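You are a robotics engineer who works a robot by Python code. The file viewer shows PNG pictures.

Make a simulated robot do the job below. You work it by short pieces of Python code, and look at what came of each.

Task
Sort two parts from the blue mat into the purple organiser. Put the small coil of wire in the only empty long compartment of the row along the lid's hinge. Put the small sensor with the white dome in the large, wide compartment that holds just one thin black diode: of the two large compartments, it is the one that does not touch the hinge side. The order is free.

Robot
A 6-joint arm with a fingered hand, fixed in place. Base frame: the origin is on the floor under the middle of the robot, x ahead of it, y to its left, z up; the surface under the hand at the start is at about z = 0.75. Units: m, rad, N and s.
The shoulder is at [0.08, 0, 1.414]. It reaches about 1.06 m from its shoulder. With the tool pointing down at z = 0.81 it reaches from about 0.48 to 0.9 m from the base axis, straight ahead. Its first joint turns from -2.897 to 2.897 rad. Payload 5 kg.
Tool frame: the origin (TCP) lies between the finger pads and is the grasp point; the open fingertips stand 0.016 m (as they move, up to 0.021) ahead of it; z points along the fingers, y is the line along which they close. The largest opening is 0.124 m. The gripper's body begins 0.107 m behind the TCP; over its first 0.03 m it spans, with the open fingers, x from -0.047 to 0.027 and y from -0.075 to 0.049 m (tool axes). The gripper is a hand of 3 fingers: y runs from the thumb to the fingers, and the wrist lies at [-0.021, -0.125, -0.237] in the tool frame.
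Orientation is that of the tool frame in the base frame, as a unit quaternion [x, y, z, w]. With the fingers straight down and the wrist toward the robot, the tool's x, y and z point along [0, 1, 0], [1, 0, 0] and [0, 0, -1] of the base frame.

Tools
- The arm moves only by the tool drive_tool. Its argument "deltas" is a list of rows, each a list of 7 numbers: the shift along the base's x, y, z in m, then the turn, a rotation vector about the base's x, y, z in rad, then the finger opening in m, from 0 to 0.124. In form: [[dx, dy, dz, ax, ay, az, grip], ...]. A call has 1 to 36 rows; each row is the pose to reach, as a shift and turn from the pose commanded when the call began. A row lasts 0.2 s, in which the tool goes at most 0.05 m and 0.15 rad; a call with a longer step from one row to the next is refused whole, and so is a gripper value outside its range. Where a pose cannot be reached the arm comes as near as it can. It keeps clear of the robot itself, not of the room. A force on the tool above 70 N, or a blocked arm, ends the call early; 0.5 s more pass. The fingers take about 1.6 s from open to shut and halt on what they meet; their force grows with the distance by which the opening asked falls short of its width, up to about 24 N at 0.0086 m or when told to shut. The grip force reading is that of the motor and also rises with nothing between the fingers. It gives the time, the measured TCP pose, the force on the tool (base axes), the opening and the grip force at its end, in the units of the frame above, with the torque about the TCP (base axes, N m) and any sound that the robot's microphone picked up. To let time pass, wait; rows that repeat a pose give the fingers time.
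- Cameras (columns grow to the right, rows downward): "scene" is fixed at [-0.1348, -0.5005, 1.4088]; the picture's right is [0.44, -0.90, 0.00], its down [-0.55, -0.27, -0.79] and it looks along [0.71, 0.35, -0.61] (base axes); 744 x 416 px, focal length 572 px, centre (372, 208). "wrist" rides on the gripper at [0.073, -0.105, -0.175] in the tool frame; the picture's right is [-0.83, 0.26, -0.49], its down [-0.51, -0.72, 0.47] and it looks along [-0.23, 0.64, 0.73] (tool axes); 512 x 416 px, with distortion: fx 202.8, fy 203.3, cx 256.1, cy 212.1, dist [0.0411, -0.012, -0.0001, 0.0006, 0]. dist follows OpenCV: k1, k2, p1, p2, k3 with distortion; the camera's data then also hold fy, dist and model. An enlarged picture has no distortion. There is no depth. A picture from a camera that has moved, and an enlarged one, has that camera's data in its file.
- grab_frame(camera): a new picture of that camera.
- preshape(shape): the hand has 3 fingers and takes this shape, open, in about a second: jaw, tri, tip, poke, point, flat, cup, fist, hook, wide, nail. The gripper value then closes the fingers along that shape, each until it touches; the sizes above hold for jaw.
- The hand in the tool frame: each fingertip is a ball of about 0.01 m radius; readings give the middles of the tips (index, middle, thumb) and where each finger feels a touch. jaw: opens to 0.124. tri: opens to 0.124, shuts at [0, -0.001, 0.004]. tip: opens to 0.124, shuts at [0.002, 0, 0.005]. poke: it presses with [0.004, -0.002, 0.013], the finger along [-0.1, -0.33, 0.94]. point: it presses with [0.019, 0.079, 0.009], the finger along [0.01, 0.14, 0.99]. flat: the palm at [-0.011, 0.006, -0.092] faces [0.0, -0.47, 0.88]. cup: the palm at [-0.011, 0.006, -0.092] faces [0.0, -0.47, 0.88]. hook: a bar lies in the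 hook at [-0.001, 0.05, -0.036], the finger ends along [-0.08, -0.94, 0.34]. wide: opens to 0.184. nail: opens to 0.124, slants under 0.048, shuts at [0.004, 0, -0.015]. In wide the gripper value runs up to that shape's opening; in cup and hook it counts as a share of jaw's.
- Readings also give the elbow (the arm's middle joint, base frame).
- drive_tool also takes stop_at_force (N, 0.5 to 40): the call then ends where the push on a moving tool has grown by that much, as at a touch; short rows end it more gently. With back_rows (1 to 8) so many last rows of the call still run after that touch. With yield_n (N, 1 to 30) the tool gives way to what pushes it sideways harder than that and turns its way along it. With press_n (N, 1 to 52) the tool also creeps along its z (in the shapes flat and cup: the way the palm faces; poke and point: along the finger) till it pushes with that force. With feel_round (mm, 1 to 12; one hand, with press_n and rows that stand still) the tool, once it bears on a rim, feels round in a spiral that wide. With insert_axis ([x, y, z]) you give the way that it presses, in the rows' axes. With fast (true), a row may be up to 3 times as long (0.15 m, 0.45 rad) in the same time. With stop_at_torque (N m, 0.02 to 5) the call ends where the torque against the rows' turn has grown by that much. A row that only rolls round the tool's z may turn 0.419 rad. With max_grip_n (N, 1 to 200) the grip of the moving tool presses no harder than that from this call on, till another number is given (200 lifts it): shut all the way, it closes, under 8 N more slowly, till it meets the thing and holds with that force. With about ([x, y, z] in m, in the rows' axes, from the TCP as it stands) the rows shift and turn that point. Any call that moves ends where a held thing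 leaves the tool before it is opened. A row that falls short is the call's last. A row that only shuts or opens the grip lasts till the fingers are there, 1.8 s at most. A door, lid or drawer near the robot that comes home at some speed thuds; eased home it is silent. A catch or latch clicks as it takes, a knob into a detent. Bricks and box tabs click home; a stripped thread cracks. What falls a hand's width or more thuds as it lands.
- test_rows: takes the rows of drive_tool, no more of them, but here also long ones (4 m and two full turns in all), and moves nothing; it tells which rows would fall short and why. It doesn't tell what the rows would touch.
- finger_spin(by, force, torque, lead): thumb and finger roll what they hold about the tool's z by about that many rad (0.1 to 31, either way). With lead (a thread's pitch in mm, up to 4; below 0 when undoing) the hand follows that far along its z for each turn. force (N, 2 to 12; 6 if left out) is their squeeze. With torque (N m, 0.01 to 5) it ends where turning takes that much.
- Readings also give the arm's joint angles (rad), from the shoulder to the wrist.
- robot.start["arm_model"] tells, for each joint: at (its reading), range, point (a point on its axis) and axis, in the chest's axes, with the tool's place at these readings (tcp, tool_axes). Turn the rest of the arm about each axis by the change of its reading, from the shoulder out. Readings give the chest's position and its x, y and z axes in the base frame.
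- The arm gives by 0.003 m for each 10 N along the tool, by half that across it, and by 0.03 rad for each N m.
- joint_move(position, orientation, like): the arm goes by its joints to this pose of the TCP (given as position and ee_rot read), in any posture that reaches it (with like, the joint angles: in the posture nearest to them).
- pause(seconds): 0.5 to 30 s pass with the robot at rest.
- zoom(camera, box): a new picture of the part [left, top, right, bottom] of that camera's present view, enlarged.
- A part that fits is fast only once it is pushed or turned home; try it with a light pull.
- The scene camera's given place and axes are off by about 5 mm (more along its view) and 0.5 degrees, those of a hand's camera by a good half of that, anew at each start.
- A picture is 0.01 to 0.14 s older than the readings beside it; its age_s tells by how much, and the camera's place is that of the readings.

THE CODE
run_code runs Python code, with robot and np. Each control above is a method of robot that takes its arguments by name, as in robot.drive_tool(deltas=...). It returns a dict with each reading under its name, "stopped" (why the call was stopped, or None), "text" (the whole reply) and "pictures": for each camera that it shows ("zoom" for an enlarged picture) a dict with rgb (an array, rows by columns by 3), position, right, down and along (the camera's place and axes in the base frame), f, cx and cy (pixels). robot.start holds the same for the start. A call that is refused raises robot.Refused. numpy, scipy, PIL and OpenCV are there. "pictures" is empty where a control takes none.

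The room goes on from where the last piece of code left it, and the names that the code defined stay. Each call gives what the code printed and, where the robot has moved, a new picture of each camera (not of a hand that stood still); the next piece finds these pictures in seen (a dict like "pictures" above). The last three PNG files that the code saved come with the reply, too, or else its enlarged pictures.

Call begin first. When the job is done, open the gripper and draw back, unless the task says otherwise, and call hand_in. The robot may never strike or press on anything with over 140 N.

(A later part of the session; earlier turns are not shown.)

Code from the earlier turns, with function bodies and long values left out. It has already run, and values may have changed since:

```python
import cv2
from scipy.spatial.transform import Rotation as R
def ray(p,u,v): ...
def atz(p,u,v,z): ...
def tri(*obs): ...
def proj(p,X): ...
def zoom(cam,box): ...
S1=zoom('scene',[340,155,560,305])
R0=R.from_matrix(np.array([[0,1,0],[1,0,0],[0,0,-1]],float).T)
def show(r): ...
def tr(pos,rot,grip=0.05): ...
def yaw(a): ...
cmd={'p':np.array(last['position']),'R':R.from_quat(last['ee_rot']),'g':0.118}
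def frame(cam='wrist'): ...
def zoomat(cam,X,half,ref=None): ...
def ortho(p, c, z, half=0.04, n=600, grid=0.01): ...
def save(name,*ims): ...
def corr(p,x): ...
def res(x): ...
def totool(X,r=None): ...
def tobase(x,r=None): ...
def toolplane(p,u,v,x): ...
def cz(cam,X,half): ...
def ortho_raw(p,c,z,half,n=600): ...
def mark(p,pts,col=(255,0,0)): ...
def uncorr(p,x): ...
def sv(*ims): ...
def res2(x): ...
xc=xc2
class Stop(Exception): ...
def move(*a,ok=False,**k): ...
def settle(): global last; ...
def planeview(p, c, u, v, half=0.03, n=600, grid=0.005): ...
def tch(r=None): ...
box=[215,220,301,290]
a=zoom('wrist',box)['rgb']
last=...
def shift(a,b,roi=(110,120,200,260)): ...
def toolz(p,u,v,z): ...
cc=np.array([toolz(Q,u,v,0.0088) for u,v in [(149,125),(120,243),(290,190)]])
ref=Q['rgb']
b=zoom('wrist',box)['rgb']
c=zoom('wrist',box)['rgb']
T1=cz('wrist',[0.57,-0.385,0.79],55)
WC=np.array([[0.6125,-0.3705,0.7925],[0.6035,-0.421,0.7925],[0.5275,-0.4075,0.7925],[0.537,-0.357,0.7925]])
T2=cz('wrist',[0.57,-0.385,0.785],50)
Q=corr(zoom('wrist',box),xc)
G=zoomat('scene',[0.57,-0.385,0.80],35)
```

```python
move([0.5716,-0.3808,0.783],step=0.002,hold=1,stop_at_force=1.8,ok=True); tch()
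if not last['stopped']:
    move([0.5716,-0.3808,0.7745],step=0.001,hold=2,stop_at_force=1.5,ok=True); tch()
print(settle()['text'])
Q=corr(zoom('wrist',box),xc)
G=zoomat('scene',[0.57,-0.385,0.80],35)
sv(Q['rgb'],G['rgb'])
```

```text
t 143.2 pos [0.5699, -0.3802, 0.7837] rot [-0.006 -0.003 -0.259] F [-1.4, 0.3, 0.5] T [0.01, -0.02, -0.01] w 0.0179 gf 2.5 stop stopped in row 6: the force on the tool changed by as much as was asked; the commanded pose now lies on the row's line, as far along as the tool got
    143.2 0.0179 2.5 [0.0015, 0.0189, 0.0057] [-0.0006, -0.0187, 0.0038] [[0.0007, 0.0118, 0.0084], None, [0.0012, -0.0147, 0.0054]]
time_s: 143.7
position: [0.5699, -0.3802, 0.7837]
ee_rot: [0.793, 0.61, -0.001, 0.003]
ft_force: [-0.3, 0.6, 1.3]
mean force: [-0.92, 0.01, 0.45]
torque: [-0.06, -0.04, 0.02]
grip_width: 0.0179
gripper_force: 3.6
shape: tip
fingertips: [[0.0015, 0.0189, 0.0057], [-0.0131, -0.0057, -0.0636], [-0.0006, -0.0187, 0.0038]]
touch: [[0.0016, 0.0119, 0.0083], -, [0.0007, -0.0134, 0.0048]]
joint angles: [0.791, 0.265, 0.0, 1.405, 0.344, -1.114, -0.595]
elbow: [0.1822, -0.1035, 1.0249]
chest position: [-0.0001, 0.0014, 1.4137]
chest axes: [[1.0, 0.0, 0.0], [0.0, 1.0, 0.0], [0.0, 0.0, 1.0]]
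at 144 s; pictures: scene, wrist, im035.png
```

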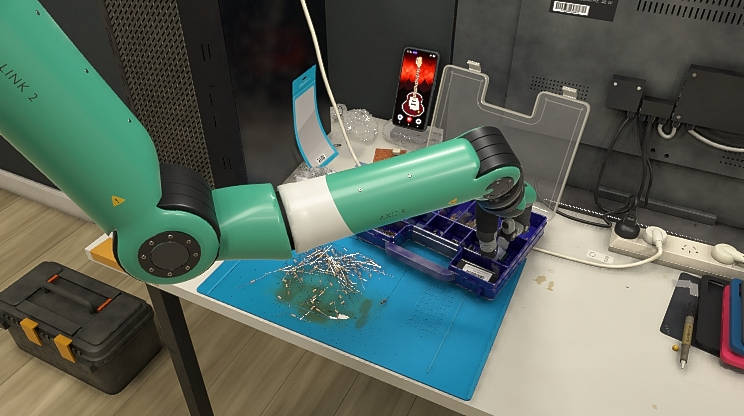

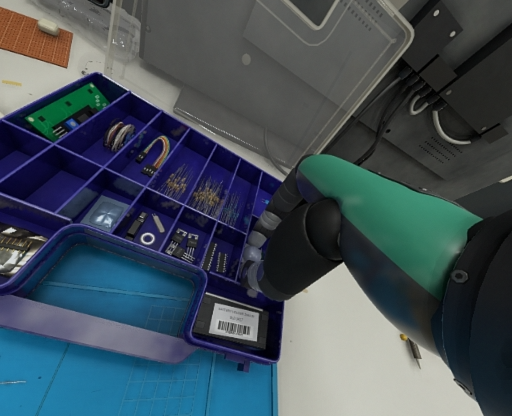

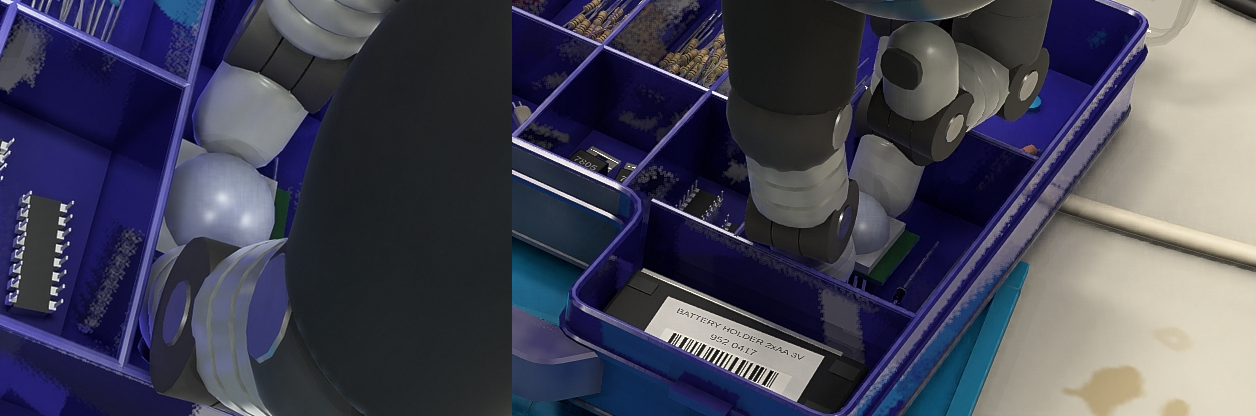

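```python
for i in range(2):
    last=robot.pause(seconds=1.0); print(last['mean force'],last['torque']); tch()
T3=cz('wrist',[0.57,-0.385,0.785],50)
print([totool(w) for w in WC])
G=zoom('scene',[478,222,538,272])
sv(cv2.resize(mark(T3,WC),None,fx=2,fy=2)); sv(cv2.resize(G['rgb'],None,fx=1.6,fy=1.6))
```

```text
[-0.46, 0.08, 0.79] [-0.01, -0.02, -0.02]
    144.7 0.0179 2.5 [0.0015, 0.0189, 0.0057] [-0.0006, -0.0187, 0.0038] [[0.0009, 0.012, 0.0078], None, [-0.0001, -0.0139, 0.0053]]
[-0.49, -0.07, 0.75] [0.0, -0.01, -0.02]
    145.7 0.0179 2.7 [0.0015, 0.0189, 0.0057] [-0.0006, -0.0187, 0.0038] [[0.0008, 0.0118, 0.008], None, [-0.0001, -0.0124, 0.0051]]
[array([ 0.0203,  0.0387, -0.0088]), array([-0.0309,  0.043 , -0.0085]), array([-0.0373, -0.0339, -0.0087]), array([ 0.0139, -0.0377, -0.009 ])]
at 146 s; pictures: scene, wrist, im036.png, im037.png
```

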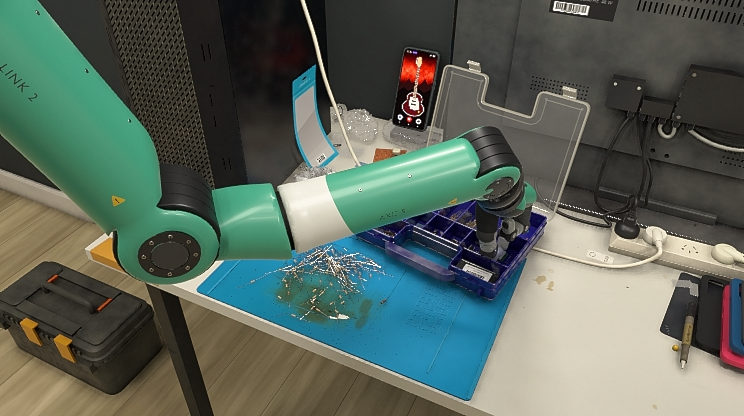

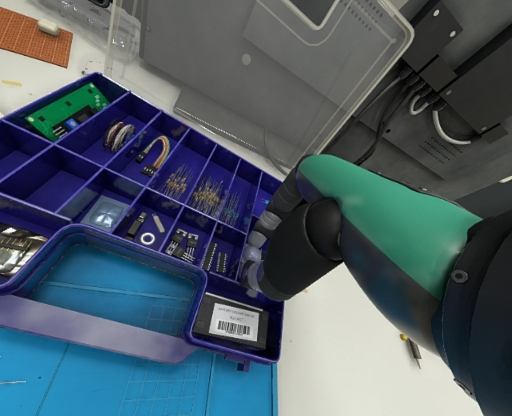

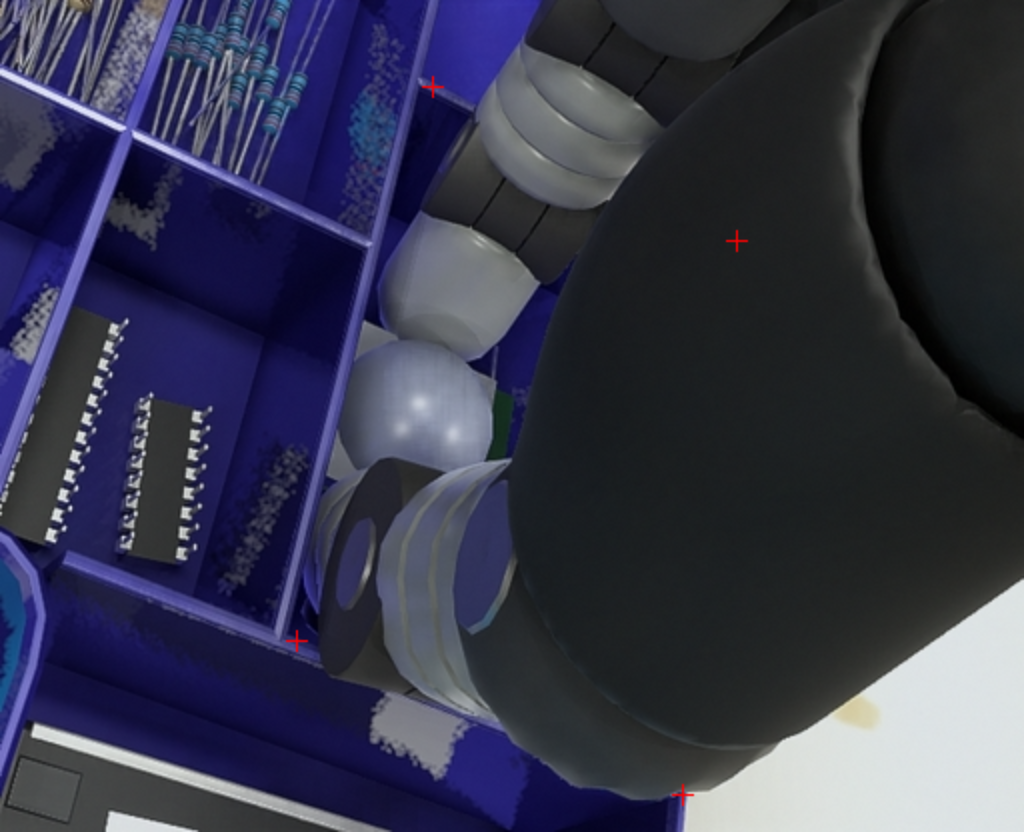

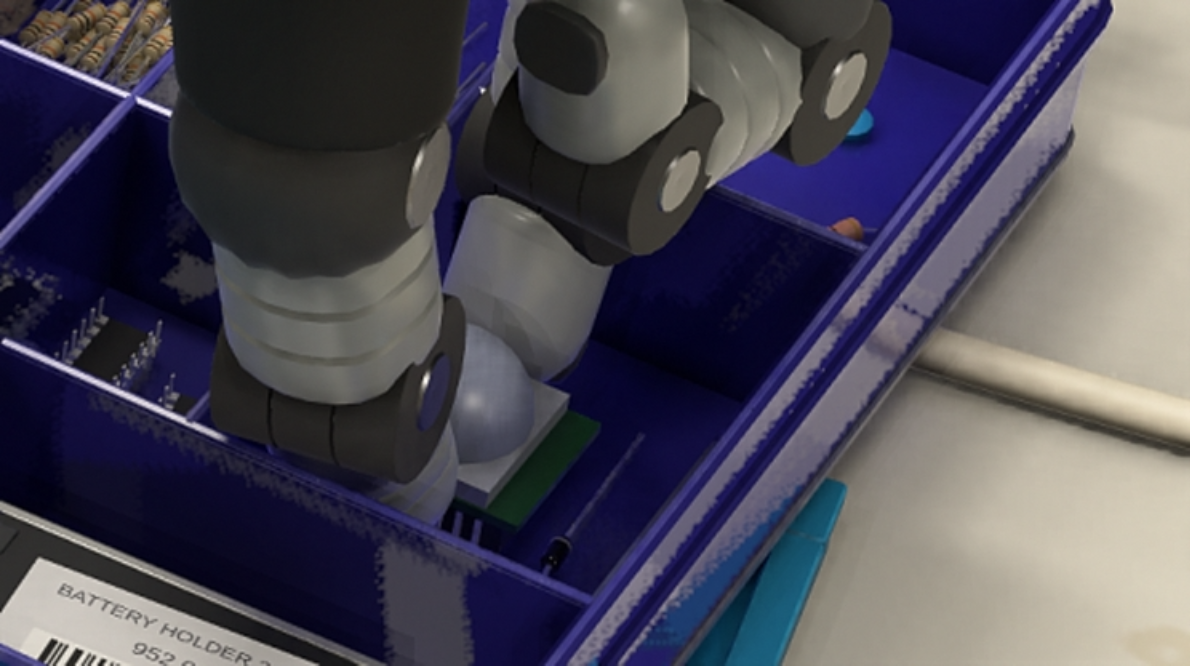

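```python
cmd['R']=yaw(-15)
move([0.5740,-0.3812,0.7845],step=0.002,hold=1,stop_at_force=2.5,ok=True); tch()
last=robot.pause(seconds=1.0); print(last['mean force']); tch()
cmd['R']=yaw(-15)
move([0.5740,-0.3812,0.7755],step=0.001,hold=2,stop_at_force=1.5,ok=True); tch()
last=robot.pause(seconds=1.0); print(last['mean force']); tch(); show(last)
Q=corr(zoom('wrist',box),xc)
G=zoom('scene',[478,222,538,272])
sv(Q['rgb'],G['rgb'])
```

```text
t 146.7 pos [0.5748, -0.3803, 0.7837] rot [-0.006 -0.003 -0.259] F [-2.0, -0.1, 0.6] T [0.0, -0.01, -0.01] w 0.0178 gf 2.9 stop None
    146.7 0.0178 2.9 [0.0023, 0.0187, 0.0048] [-0.0006, -0.0187, 0.0038] [[0.001, 0.0119, 0.0082], None, [0.0005, -0.0112, 0.0061]]
[-1.02, -0.4, 0.42]
    147.9 0.0178 2.4 [0.0023, 0.0187, 0.0048] [-0.0006, -0.0187, 0.0038] [[0.0011, 0.0126, 0.0083], None, [0.0001, -0.0105, 0.0057]]
t 149.4 pos [0.5733, -0.3814, 0.7835] rot [-0.006 -0.003 -0.259] F [-1.0, -0.2, 0.0] T [0.02, 0.01, -0.01] w 0.0178 gf 2.4 stop stopped in row 5: the force on the tool changed by as much as was asked; the commanded pose now lies on the row's line, as far along as the tool got
    149.4 0.0178 2.4 [0.0023, 0.0187, 0.0048] [-0.0006, -0.0187, 0.0038] [[0.0011, 0.0119, 0.0067], None, [0.0001, -0.0157, 0.0027]]
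[-0.35, -0.09, 0.97]
    150.4 0.0178 2.7 [0.0023, 0.0187, 0.0048] [-0.0006, -0.0187, 0.0038] [[0.0018, 0.0122, 0.0067], None, [0.0001, -0.0159, 0.003]]
t 150.4 pos [0.5733, -0.3814, 0.7835] rot [-0.006 -0.003 -0.259] F [-0.7, 0.9, 0.8] T [0.04, 0.0, 0.02] w 0.0178 gf 2.7 stop None
at 150 s; pictures: scene, wrist, im038.png
```

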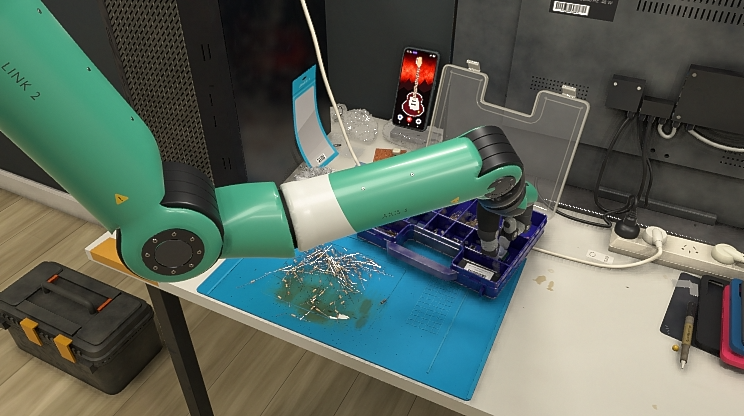

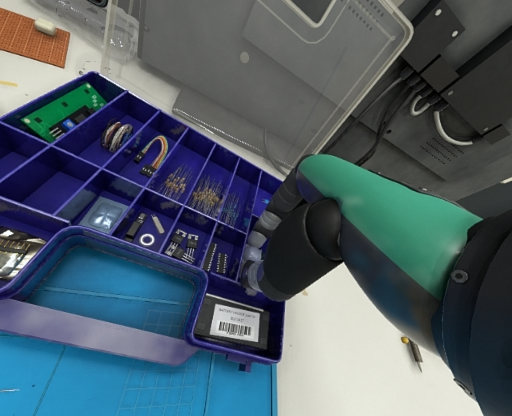

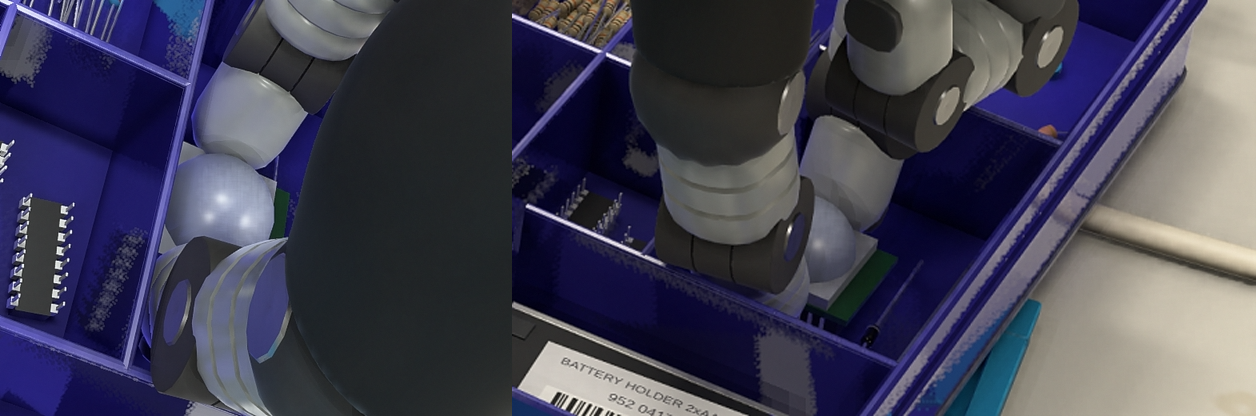

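```python
def orgshift():
    S=zoom('scene',[340,155,560,305])
    out=[]
    for (x0,y0,x1,y1) in [(100,150,260,260),(370,300,520,400)]:
        A=cv2.cvtColor(S1['rgb'],cv2.COLOR_RGB2GRAY)[y0:y1,x0:x1].astype(np.float32);B=cv2.cvtColor(S['rgb'],cv2.COLOR_RGB2GRAY)[y0:y1,x0:x1].astype(np.float32)
        (du,dv),q=cv2.phaseCorrelate(A,B,cv2.createHanningWindow(A.shape[::-1],cv2.CV_32F))
        u,v=(x0+x1)/2,(y0+y1)/2
        out.append((atz(S,u+du,v+dv,0.79)-atz(S,u,v,0.79))[:2])
    return np.array(out)
print(orgshift())
cmd['R']=yaw(-15)
move([0.5695,-0.3808,0.7838],step=0.002,hold=1,stop_at_force=4,ok=True); tch()
cmd['R']=yaw(-15)
move([0.5700,-0.3808,0.7868],step=0.002,hold=1); tch()
last=robot.pause(seconds=1.0); print(last['mean force']); tch()
print(orgshift())
move(grip=0.024); move(hold=1); tch()
last=robot.pause(seconds=1.0); print(last['text'])
Q=corr(zoom('wrist',box),xc)
G=zoom('scene',[478,222,538,272])
sv(Q['rgb'],G['rgb'])
```

```text
[[ 0.0018 -0.0017]
 [ 0.0037 -0.0017]]
t 151.3 pos [0.5712, -0.3795, 0.784] rot [-0.006 -0.003 -0.259] F [2.1, -0.3, 2.4] T [-0.03, 0.04, -0.02] w 0.0178 gf 2.5 stop None
    151.3 0.0178 2.5 [0.0023, 0.0199, 0.0053] [-0.0003, -0.0174, 0.0027] [[0.0008, 0.012, 0.0073], None, [-0.0002, -0.0221, -0.0017]]
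t 152.4 pos [0.5716, -0.3804, 0.7862] rot [-0.006 -0.003 -0.259] F [-0.5, 0.7, -0.9] T [-0.01, 0.04, 0.0] w 0.0179 gf 2.1 stop None
    152.4 0.0179 2.1 [0.0023, 0.0199, 0.0053] [0.0001, -0.0188, 0.0028] [[-0.0004, 0.0117, 0.0082], None, [0.0, -0.0107, 0.0061]]
[-0.12, -0.59, 0.08]
    153.5 0.0179 2.7 [0.0023, 0.0199, 0.0053] [0.0001, -0.0188, 0.0028] [[0.0007, 0.0119, 0.0083], None, [0.0006, -0.0098, 0.0062]]
[[ 0.0009 -0.001 ]
 [ 0.0018 -0.0011]]
t 154.4 pos [0.5718, -0.3804, 0.7864] rot [-0.006 -0.003 -0.259] F [0.3, 1.1, 0.1] T [0.0, -0.03, -0.02] w 0.0222 gf 0.1 stop None
t 155.1 pos [0.5719, -0.3803, 0.7867] rot [-0.006 -0.003 -0.259] F [1.0, -0.7, 0.7] T [0.02, 0.01, 0.04] w 0.0247 gf 0.2 stop None
    155.1 0.0247 0.2 [0.0019, 0.0224, 0.005] [0.001, -0.0205, 0.0028] [[0.0023, 0.0394, -0.0113], None, [-0.0016, -0.0372, -0.0056]]
time_s: 156.2
position: [0.5725, -0.3803, 0.7872]
ee_rot: [0.793, 0.61, -0.001, 0.003]
ft_force: [2.4, -0.7, 1.4]
mean force: [1.18, -0.06, 1.35]
torque: [0.03, 0.03, 0.04]
grip_width: 0.0206
gripper_force: 0.1
shape: tip
fingertips: [[0.0025, 0.0228, 0.0061], [-0.0131, -0.0057, -0.0636], [-0.0002, -0.0218, 0.0043]]
touch: [[0.0022, 0.0387, -0.009], -, [-0.0011, -0.0376, -0.0044]]
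joint angles: [0.789, 0.269, 0.0, 1.412, 0.34, -1.122, -0.59]
elbow: [0.1832, -0.1048, 1.025]
chest position: [-0.0001, 0.0014, 1.4137]
chest axes: [[1.0, 0.0, 0.0], [0.0, 1.0, 0.0], [0.0, 0.0, 1.0]]
at 157 s; pictures: scene, wrist, im039.png
```

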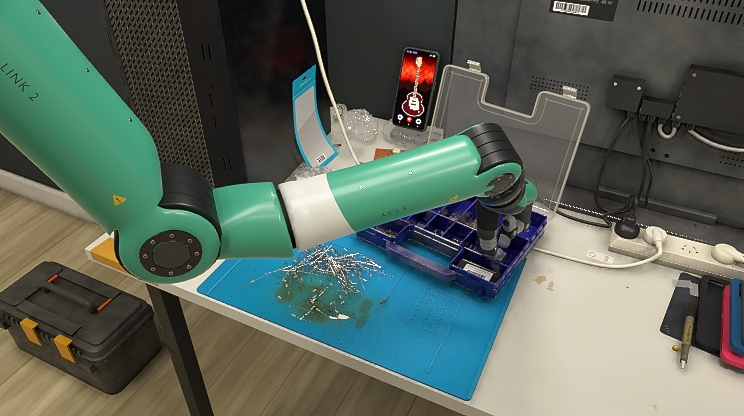

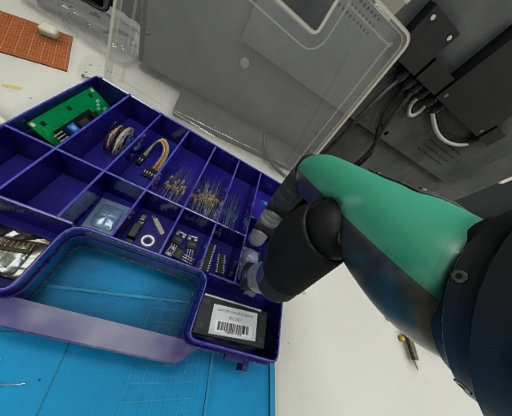

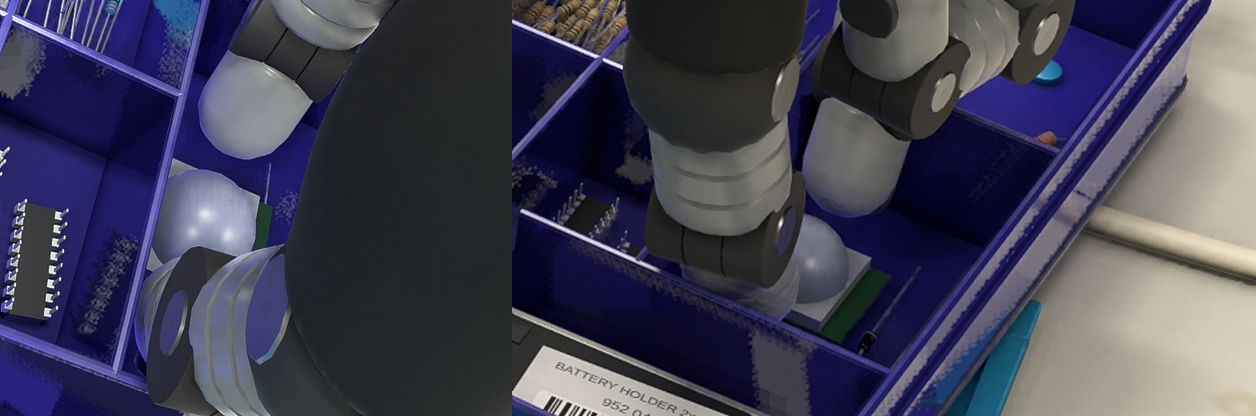

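```python
move(grip=0.016); move(hold=1); tch()
last=robot.pause(seconds=0.5); print(last['mean force']); tch()
assert not last.get('touch')
move([0.5705,-0.3808,0.82],step=0.004,stop_at_force=2.5); tch()
move([0.57,-0.385,0.87],step=0.02)
move([0.58,-0.46,0.88],grip=0.06,hold=1,max_grip_n=200); settle()
U1=cz('wrist',[0.57,-0.387,0.775],48)
U2=cz('wrist',[0.61,-0.29,0.78],110)
print(orgshift())
sv(cv2.resize(U1['rgb'],None,fx=2,fy=2)); sv(cv2.resize(U2['rgb'],None,fx=2,fy=2))
```

```text
t 157.7 pos [0.5717, -0.3806, 0.7855] rot [-0.004 -0.001 -0.259] F [-0.6, -0.6, 0.3] T [0.01, 0.01, 0.0] w 0.0228 gf 2.3 stop None
t 158.4 pos [0.5718, -0.3807, 0.7853] rot [-0.006 -0.003 -0.259] F [-0.4, -1.3, 0.4] T [-0.02, 0.01, 0.01] w 0.0182 gf 2.6 stop stopped in row 1: the held thing left the tool; the commanded pose is now the measured one
Traceback (most recent call last):
  File "code46", line 2, in <module>
    move(grip=0.016); move(hold=1); tch()
                      ~~~~^^^^^^^^
  File "code23", line 6, in move
    if r['stopped'] and not ok: raise Stop(r['stopped'])
                                ^^^^^^^^^^^^^^^^^^^^^^^^
Stop: stopped in row 1: the held thing left the tool; the commanded pose is now the measured one
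at 159 s; pictures: scene, wrist
```

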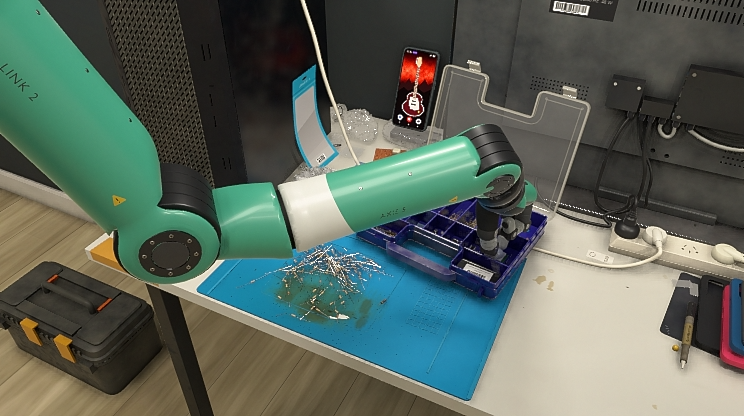

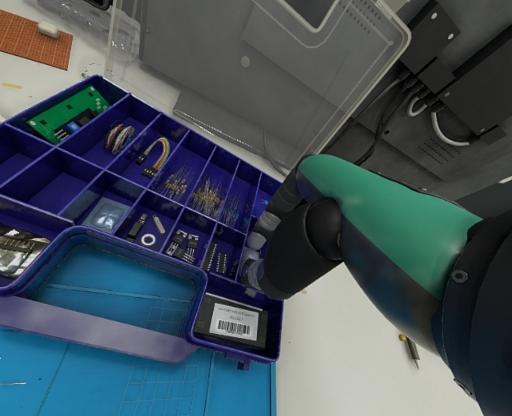

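```python
last=robot.pause(seconds=1.0); print(last['text'])
Q=corr(zoom('wrist',box),xc)
G=zoom('scene',[478,222,538,272])
sv(Q['rgb'],G['rgb'])
```

```text
time_s: 159.6
position: [0.5718, -0.3807, 0.7855]
ee_rot: [0.793, 0.61, -0.001, 0.003]
ft_force: [-0.2, 0.9, 1.2]
mean force: [0.01, 0.19, 0.54]
torque: [-0.03, 0.0, 0.0]
grip_width: 0.016
gripper_force: 0.9
shape: tip
fingertips: [[0.0026, 0.017, 0.0047], [-0.0121, -0.0055, -0.0595], [0.0, -0.0174, 0.0022]]
touch: [-, -, [-0.0019, -0.0076, 0.008]]
joint angles: [0.789, 0.267, 0.0, 1.41, 0.34, -1.121, -0.592]
elbow: [0.1816, -0.1045, 1.0232]
chest position: [-0.0001, 0.0014, 1.4137]
chest axes: [[1.0, 0.0, 0.0], [0.0, 1.0, 0.0], [0.0, 0.0, 1.0]]
at 160 s; pictures: scene, wrist, im040.png
```

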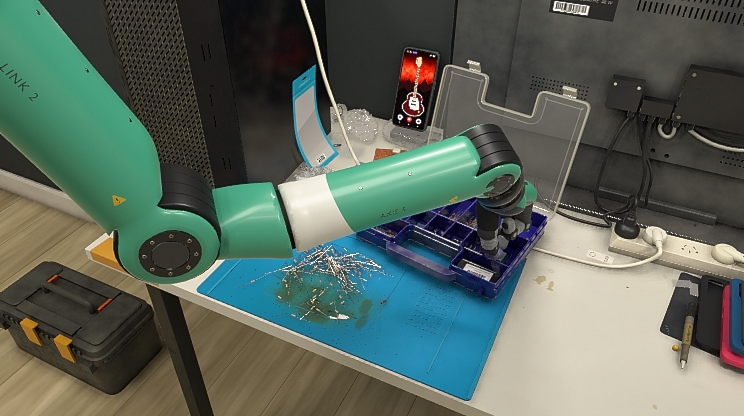

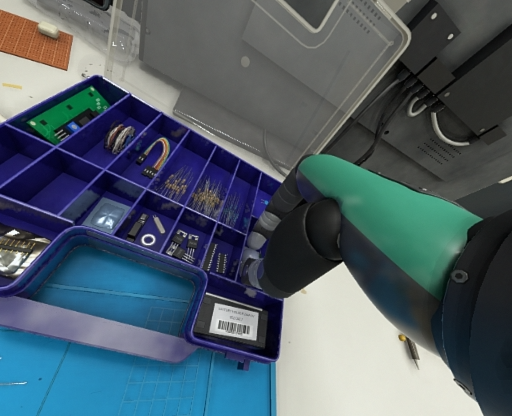

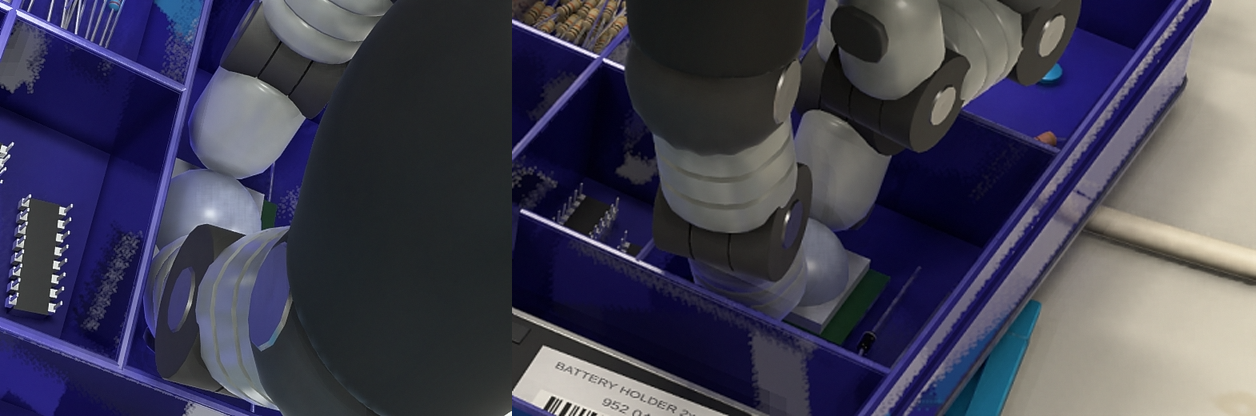

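```python
cmd['R']=yaw(-15)
move([0.5715,-0.3808,0.795],step=0.002,stop_at_force=2.5,ok=True); tch()
cmd['R']=yaw(-15)
move([0.5715,-0.3808,0.82],step=0.005,stop_at_force=2.5); tch()
move([0.57,-0.385,0.87],step=0.02)
move([0.58,-0.46,0.88],yaw(-10),grip=0.06,hold=1,max_grip_n=200); settle()
U1=cz('wrist',[0.57,-0.387,0.775],48)
U2=cz('wrist',[0.61,-0.29,0.78],110)
print(orgshift())
sv(cv2.resize(U1['rgb'],None,fx=2,fy=2)); sv(cv2.resize(U2['rgb'],None,fx=2,fy=2))
```

```text
t 160.9 pos [0.5711, -0.3803, 0.7956] rot [-0.006 -0.003 -0.259] F [0.3, 0.6, 0.1] T [-0.01, 0.0, 0.02] w 0.0173 gf 0.1 stop None
    160.9 0.0173 0.1 [0.0015, 0.0182, 0.0059] [0.0, -0.0192, 0.0029] None
t 162.2 pos [0.5704, -0.3798, 0.8209] rot [-0.006 -0.003 -0.259] F [0.5, 0.0, 0.7] T [0.02, 0.03, -0.02] w 0.0173 gf 0.1 stop None
    162.2 0.0173 0.1 [0.0015, 0.0182, 0.0059] [0.0, -0.0192, 0.0029] None
t 163.2 pos [0.5684, -0.3836, 0.8704] rot [-0.006 -0.003 -0.259] F [0.1, 0.5, -0.8] T [-0.03, 0.0, -0.03] w 0.0173 gf 0.0 stop None
t 164.3 pos [0.5777, -0.4591, 0.8818] rot [ 0.001  0.001 -0.171] F [0.0, 0.0, -0.3] T [0.01, 0.02, 0.03] w 0.0573 gf 0.0 stop None
[[ 0.0008 -0.0011]
 [ 0.0018 -0.001 ]]
at 165 s; pictures: scene, wrist, im041.png, im042.png
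```

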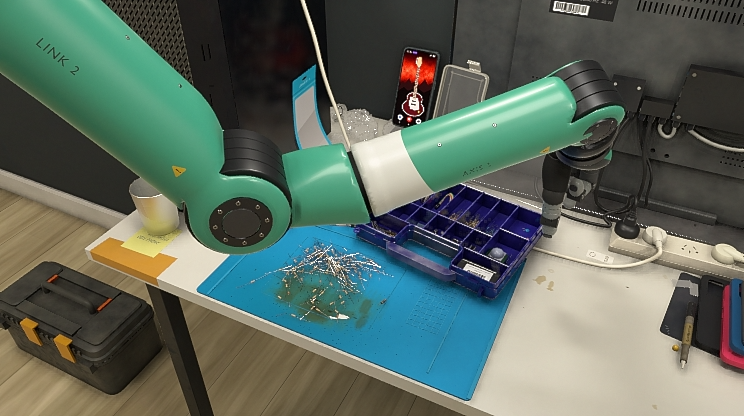

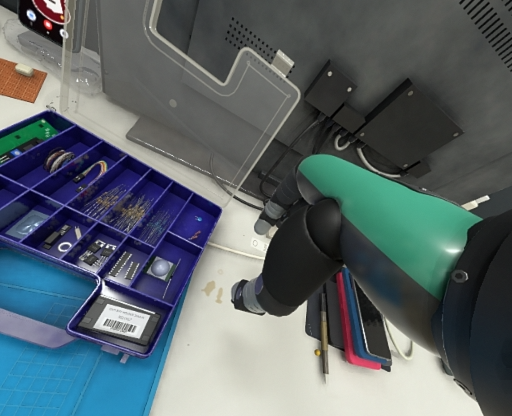

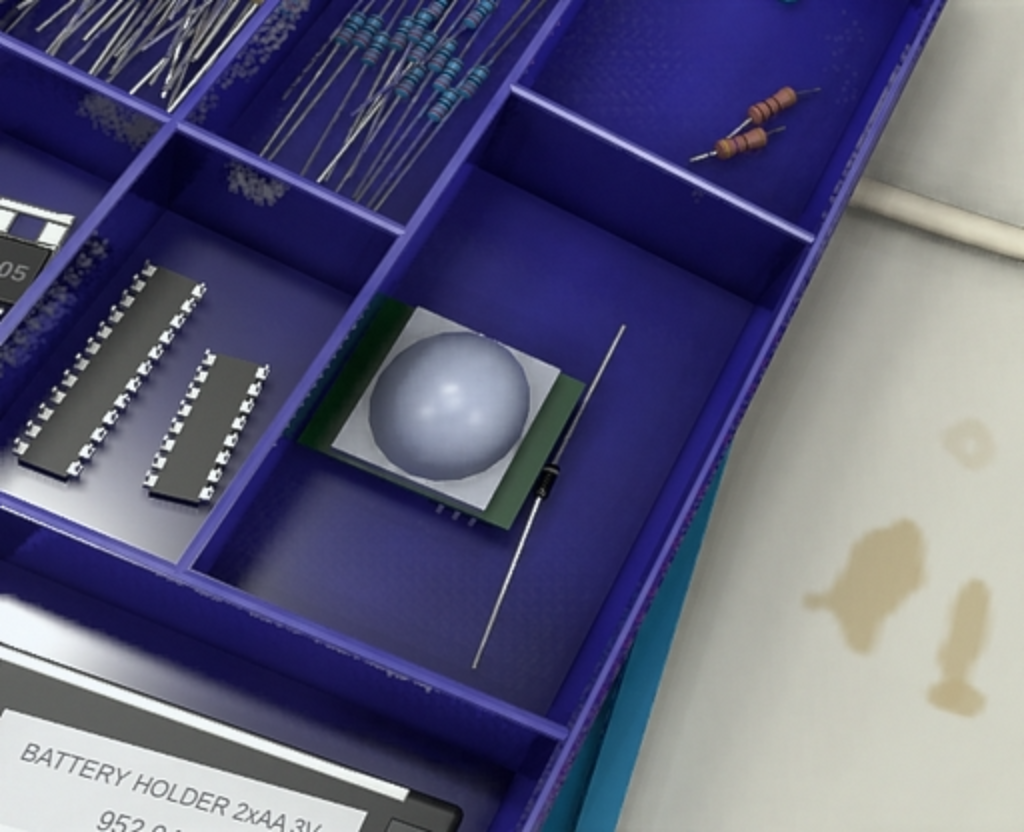

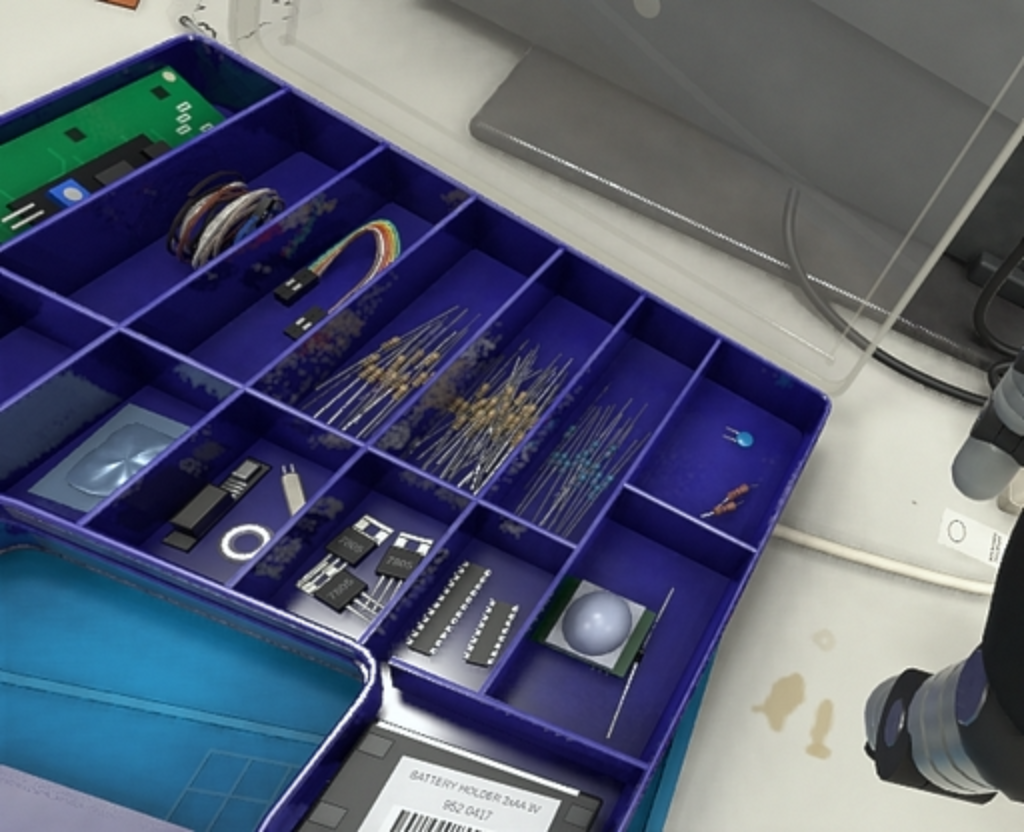

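```python
move([0.5234,-0.3333,0.9889],R0,hold=1)
move(grip=0.118); last=robot.pause(seconds=2); show(last)
S0=robot.start['pictures']['scene']['rgb']; Sn=frame('scene')['rgb']
V=zoom('scene',[340,155,560,305]); W=zoom('wrist',[80,160,280,340])
sv(np.clip(cv2.absdiff(S0,Sn).astype(int)*3,0,255).astype(np.uint8))
sv(V['rgb'],W['rgb']); print(orgshift())
```

```text
t 166.4 pos [0.5229, -0.3315, 0.9906] rot [-0.008  0.     0.003] F [-0.6, -0.2, -0.3] T [0.02, 0.03, -0.03] w 0.0574 gf 0.0 stop None
t 167.7 pos [0.523, -0.3317, 0.9908] rot [-0.006  0.003  0.   ] F [0.3, 0.0, -0.2] T [-0.01, -0.01, 0.0] w 0.1144 gf 0.1 stop None
t 169.7 pos [0.523, -0.3317, 0.9908] rot [-0.006  0.003  0.   ] F [0.2, 0.3, -0.8] T [0.0, 0.02, -0.02] w 0.1144 gf 0.0 stop None
[[ 0.0008 -0.0011]
 [ 0.0018 -0.001 ]]
at 170 s; pictures: scene, wrist, im043.png, im044.png
```

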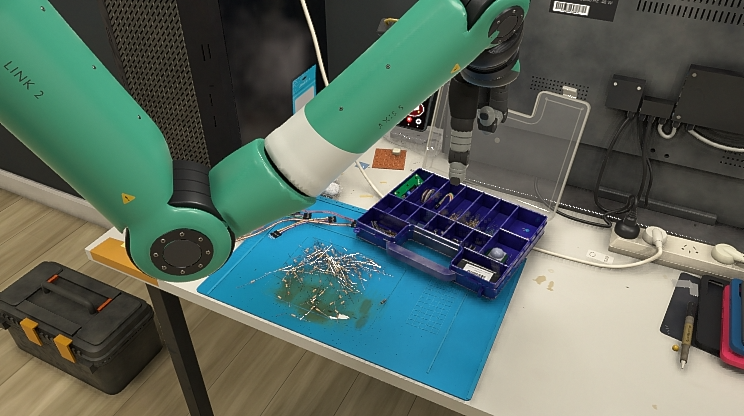

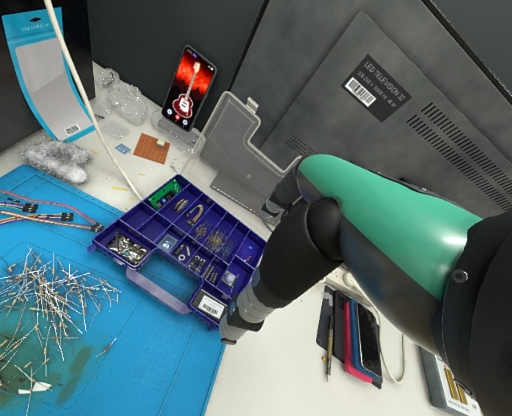

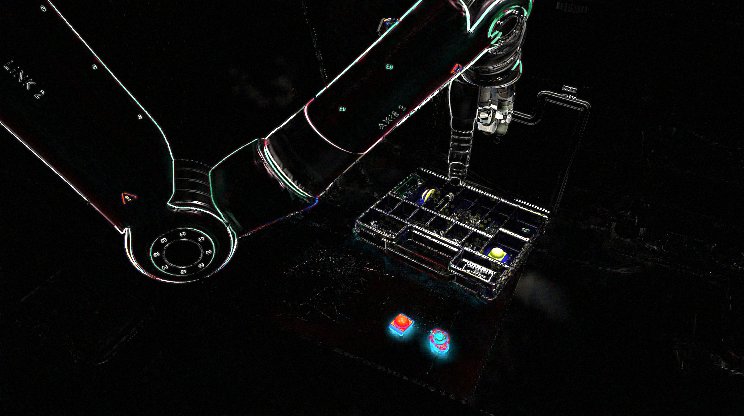

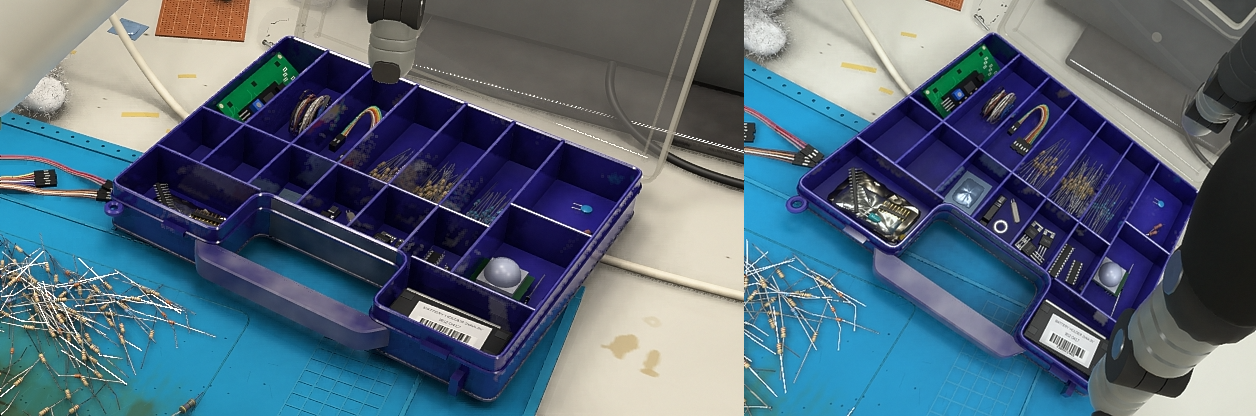

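Request:
hand_in()

```text
Handed in.
```

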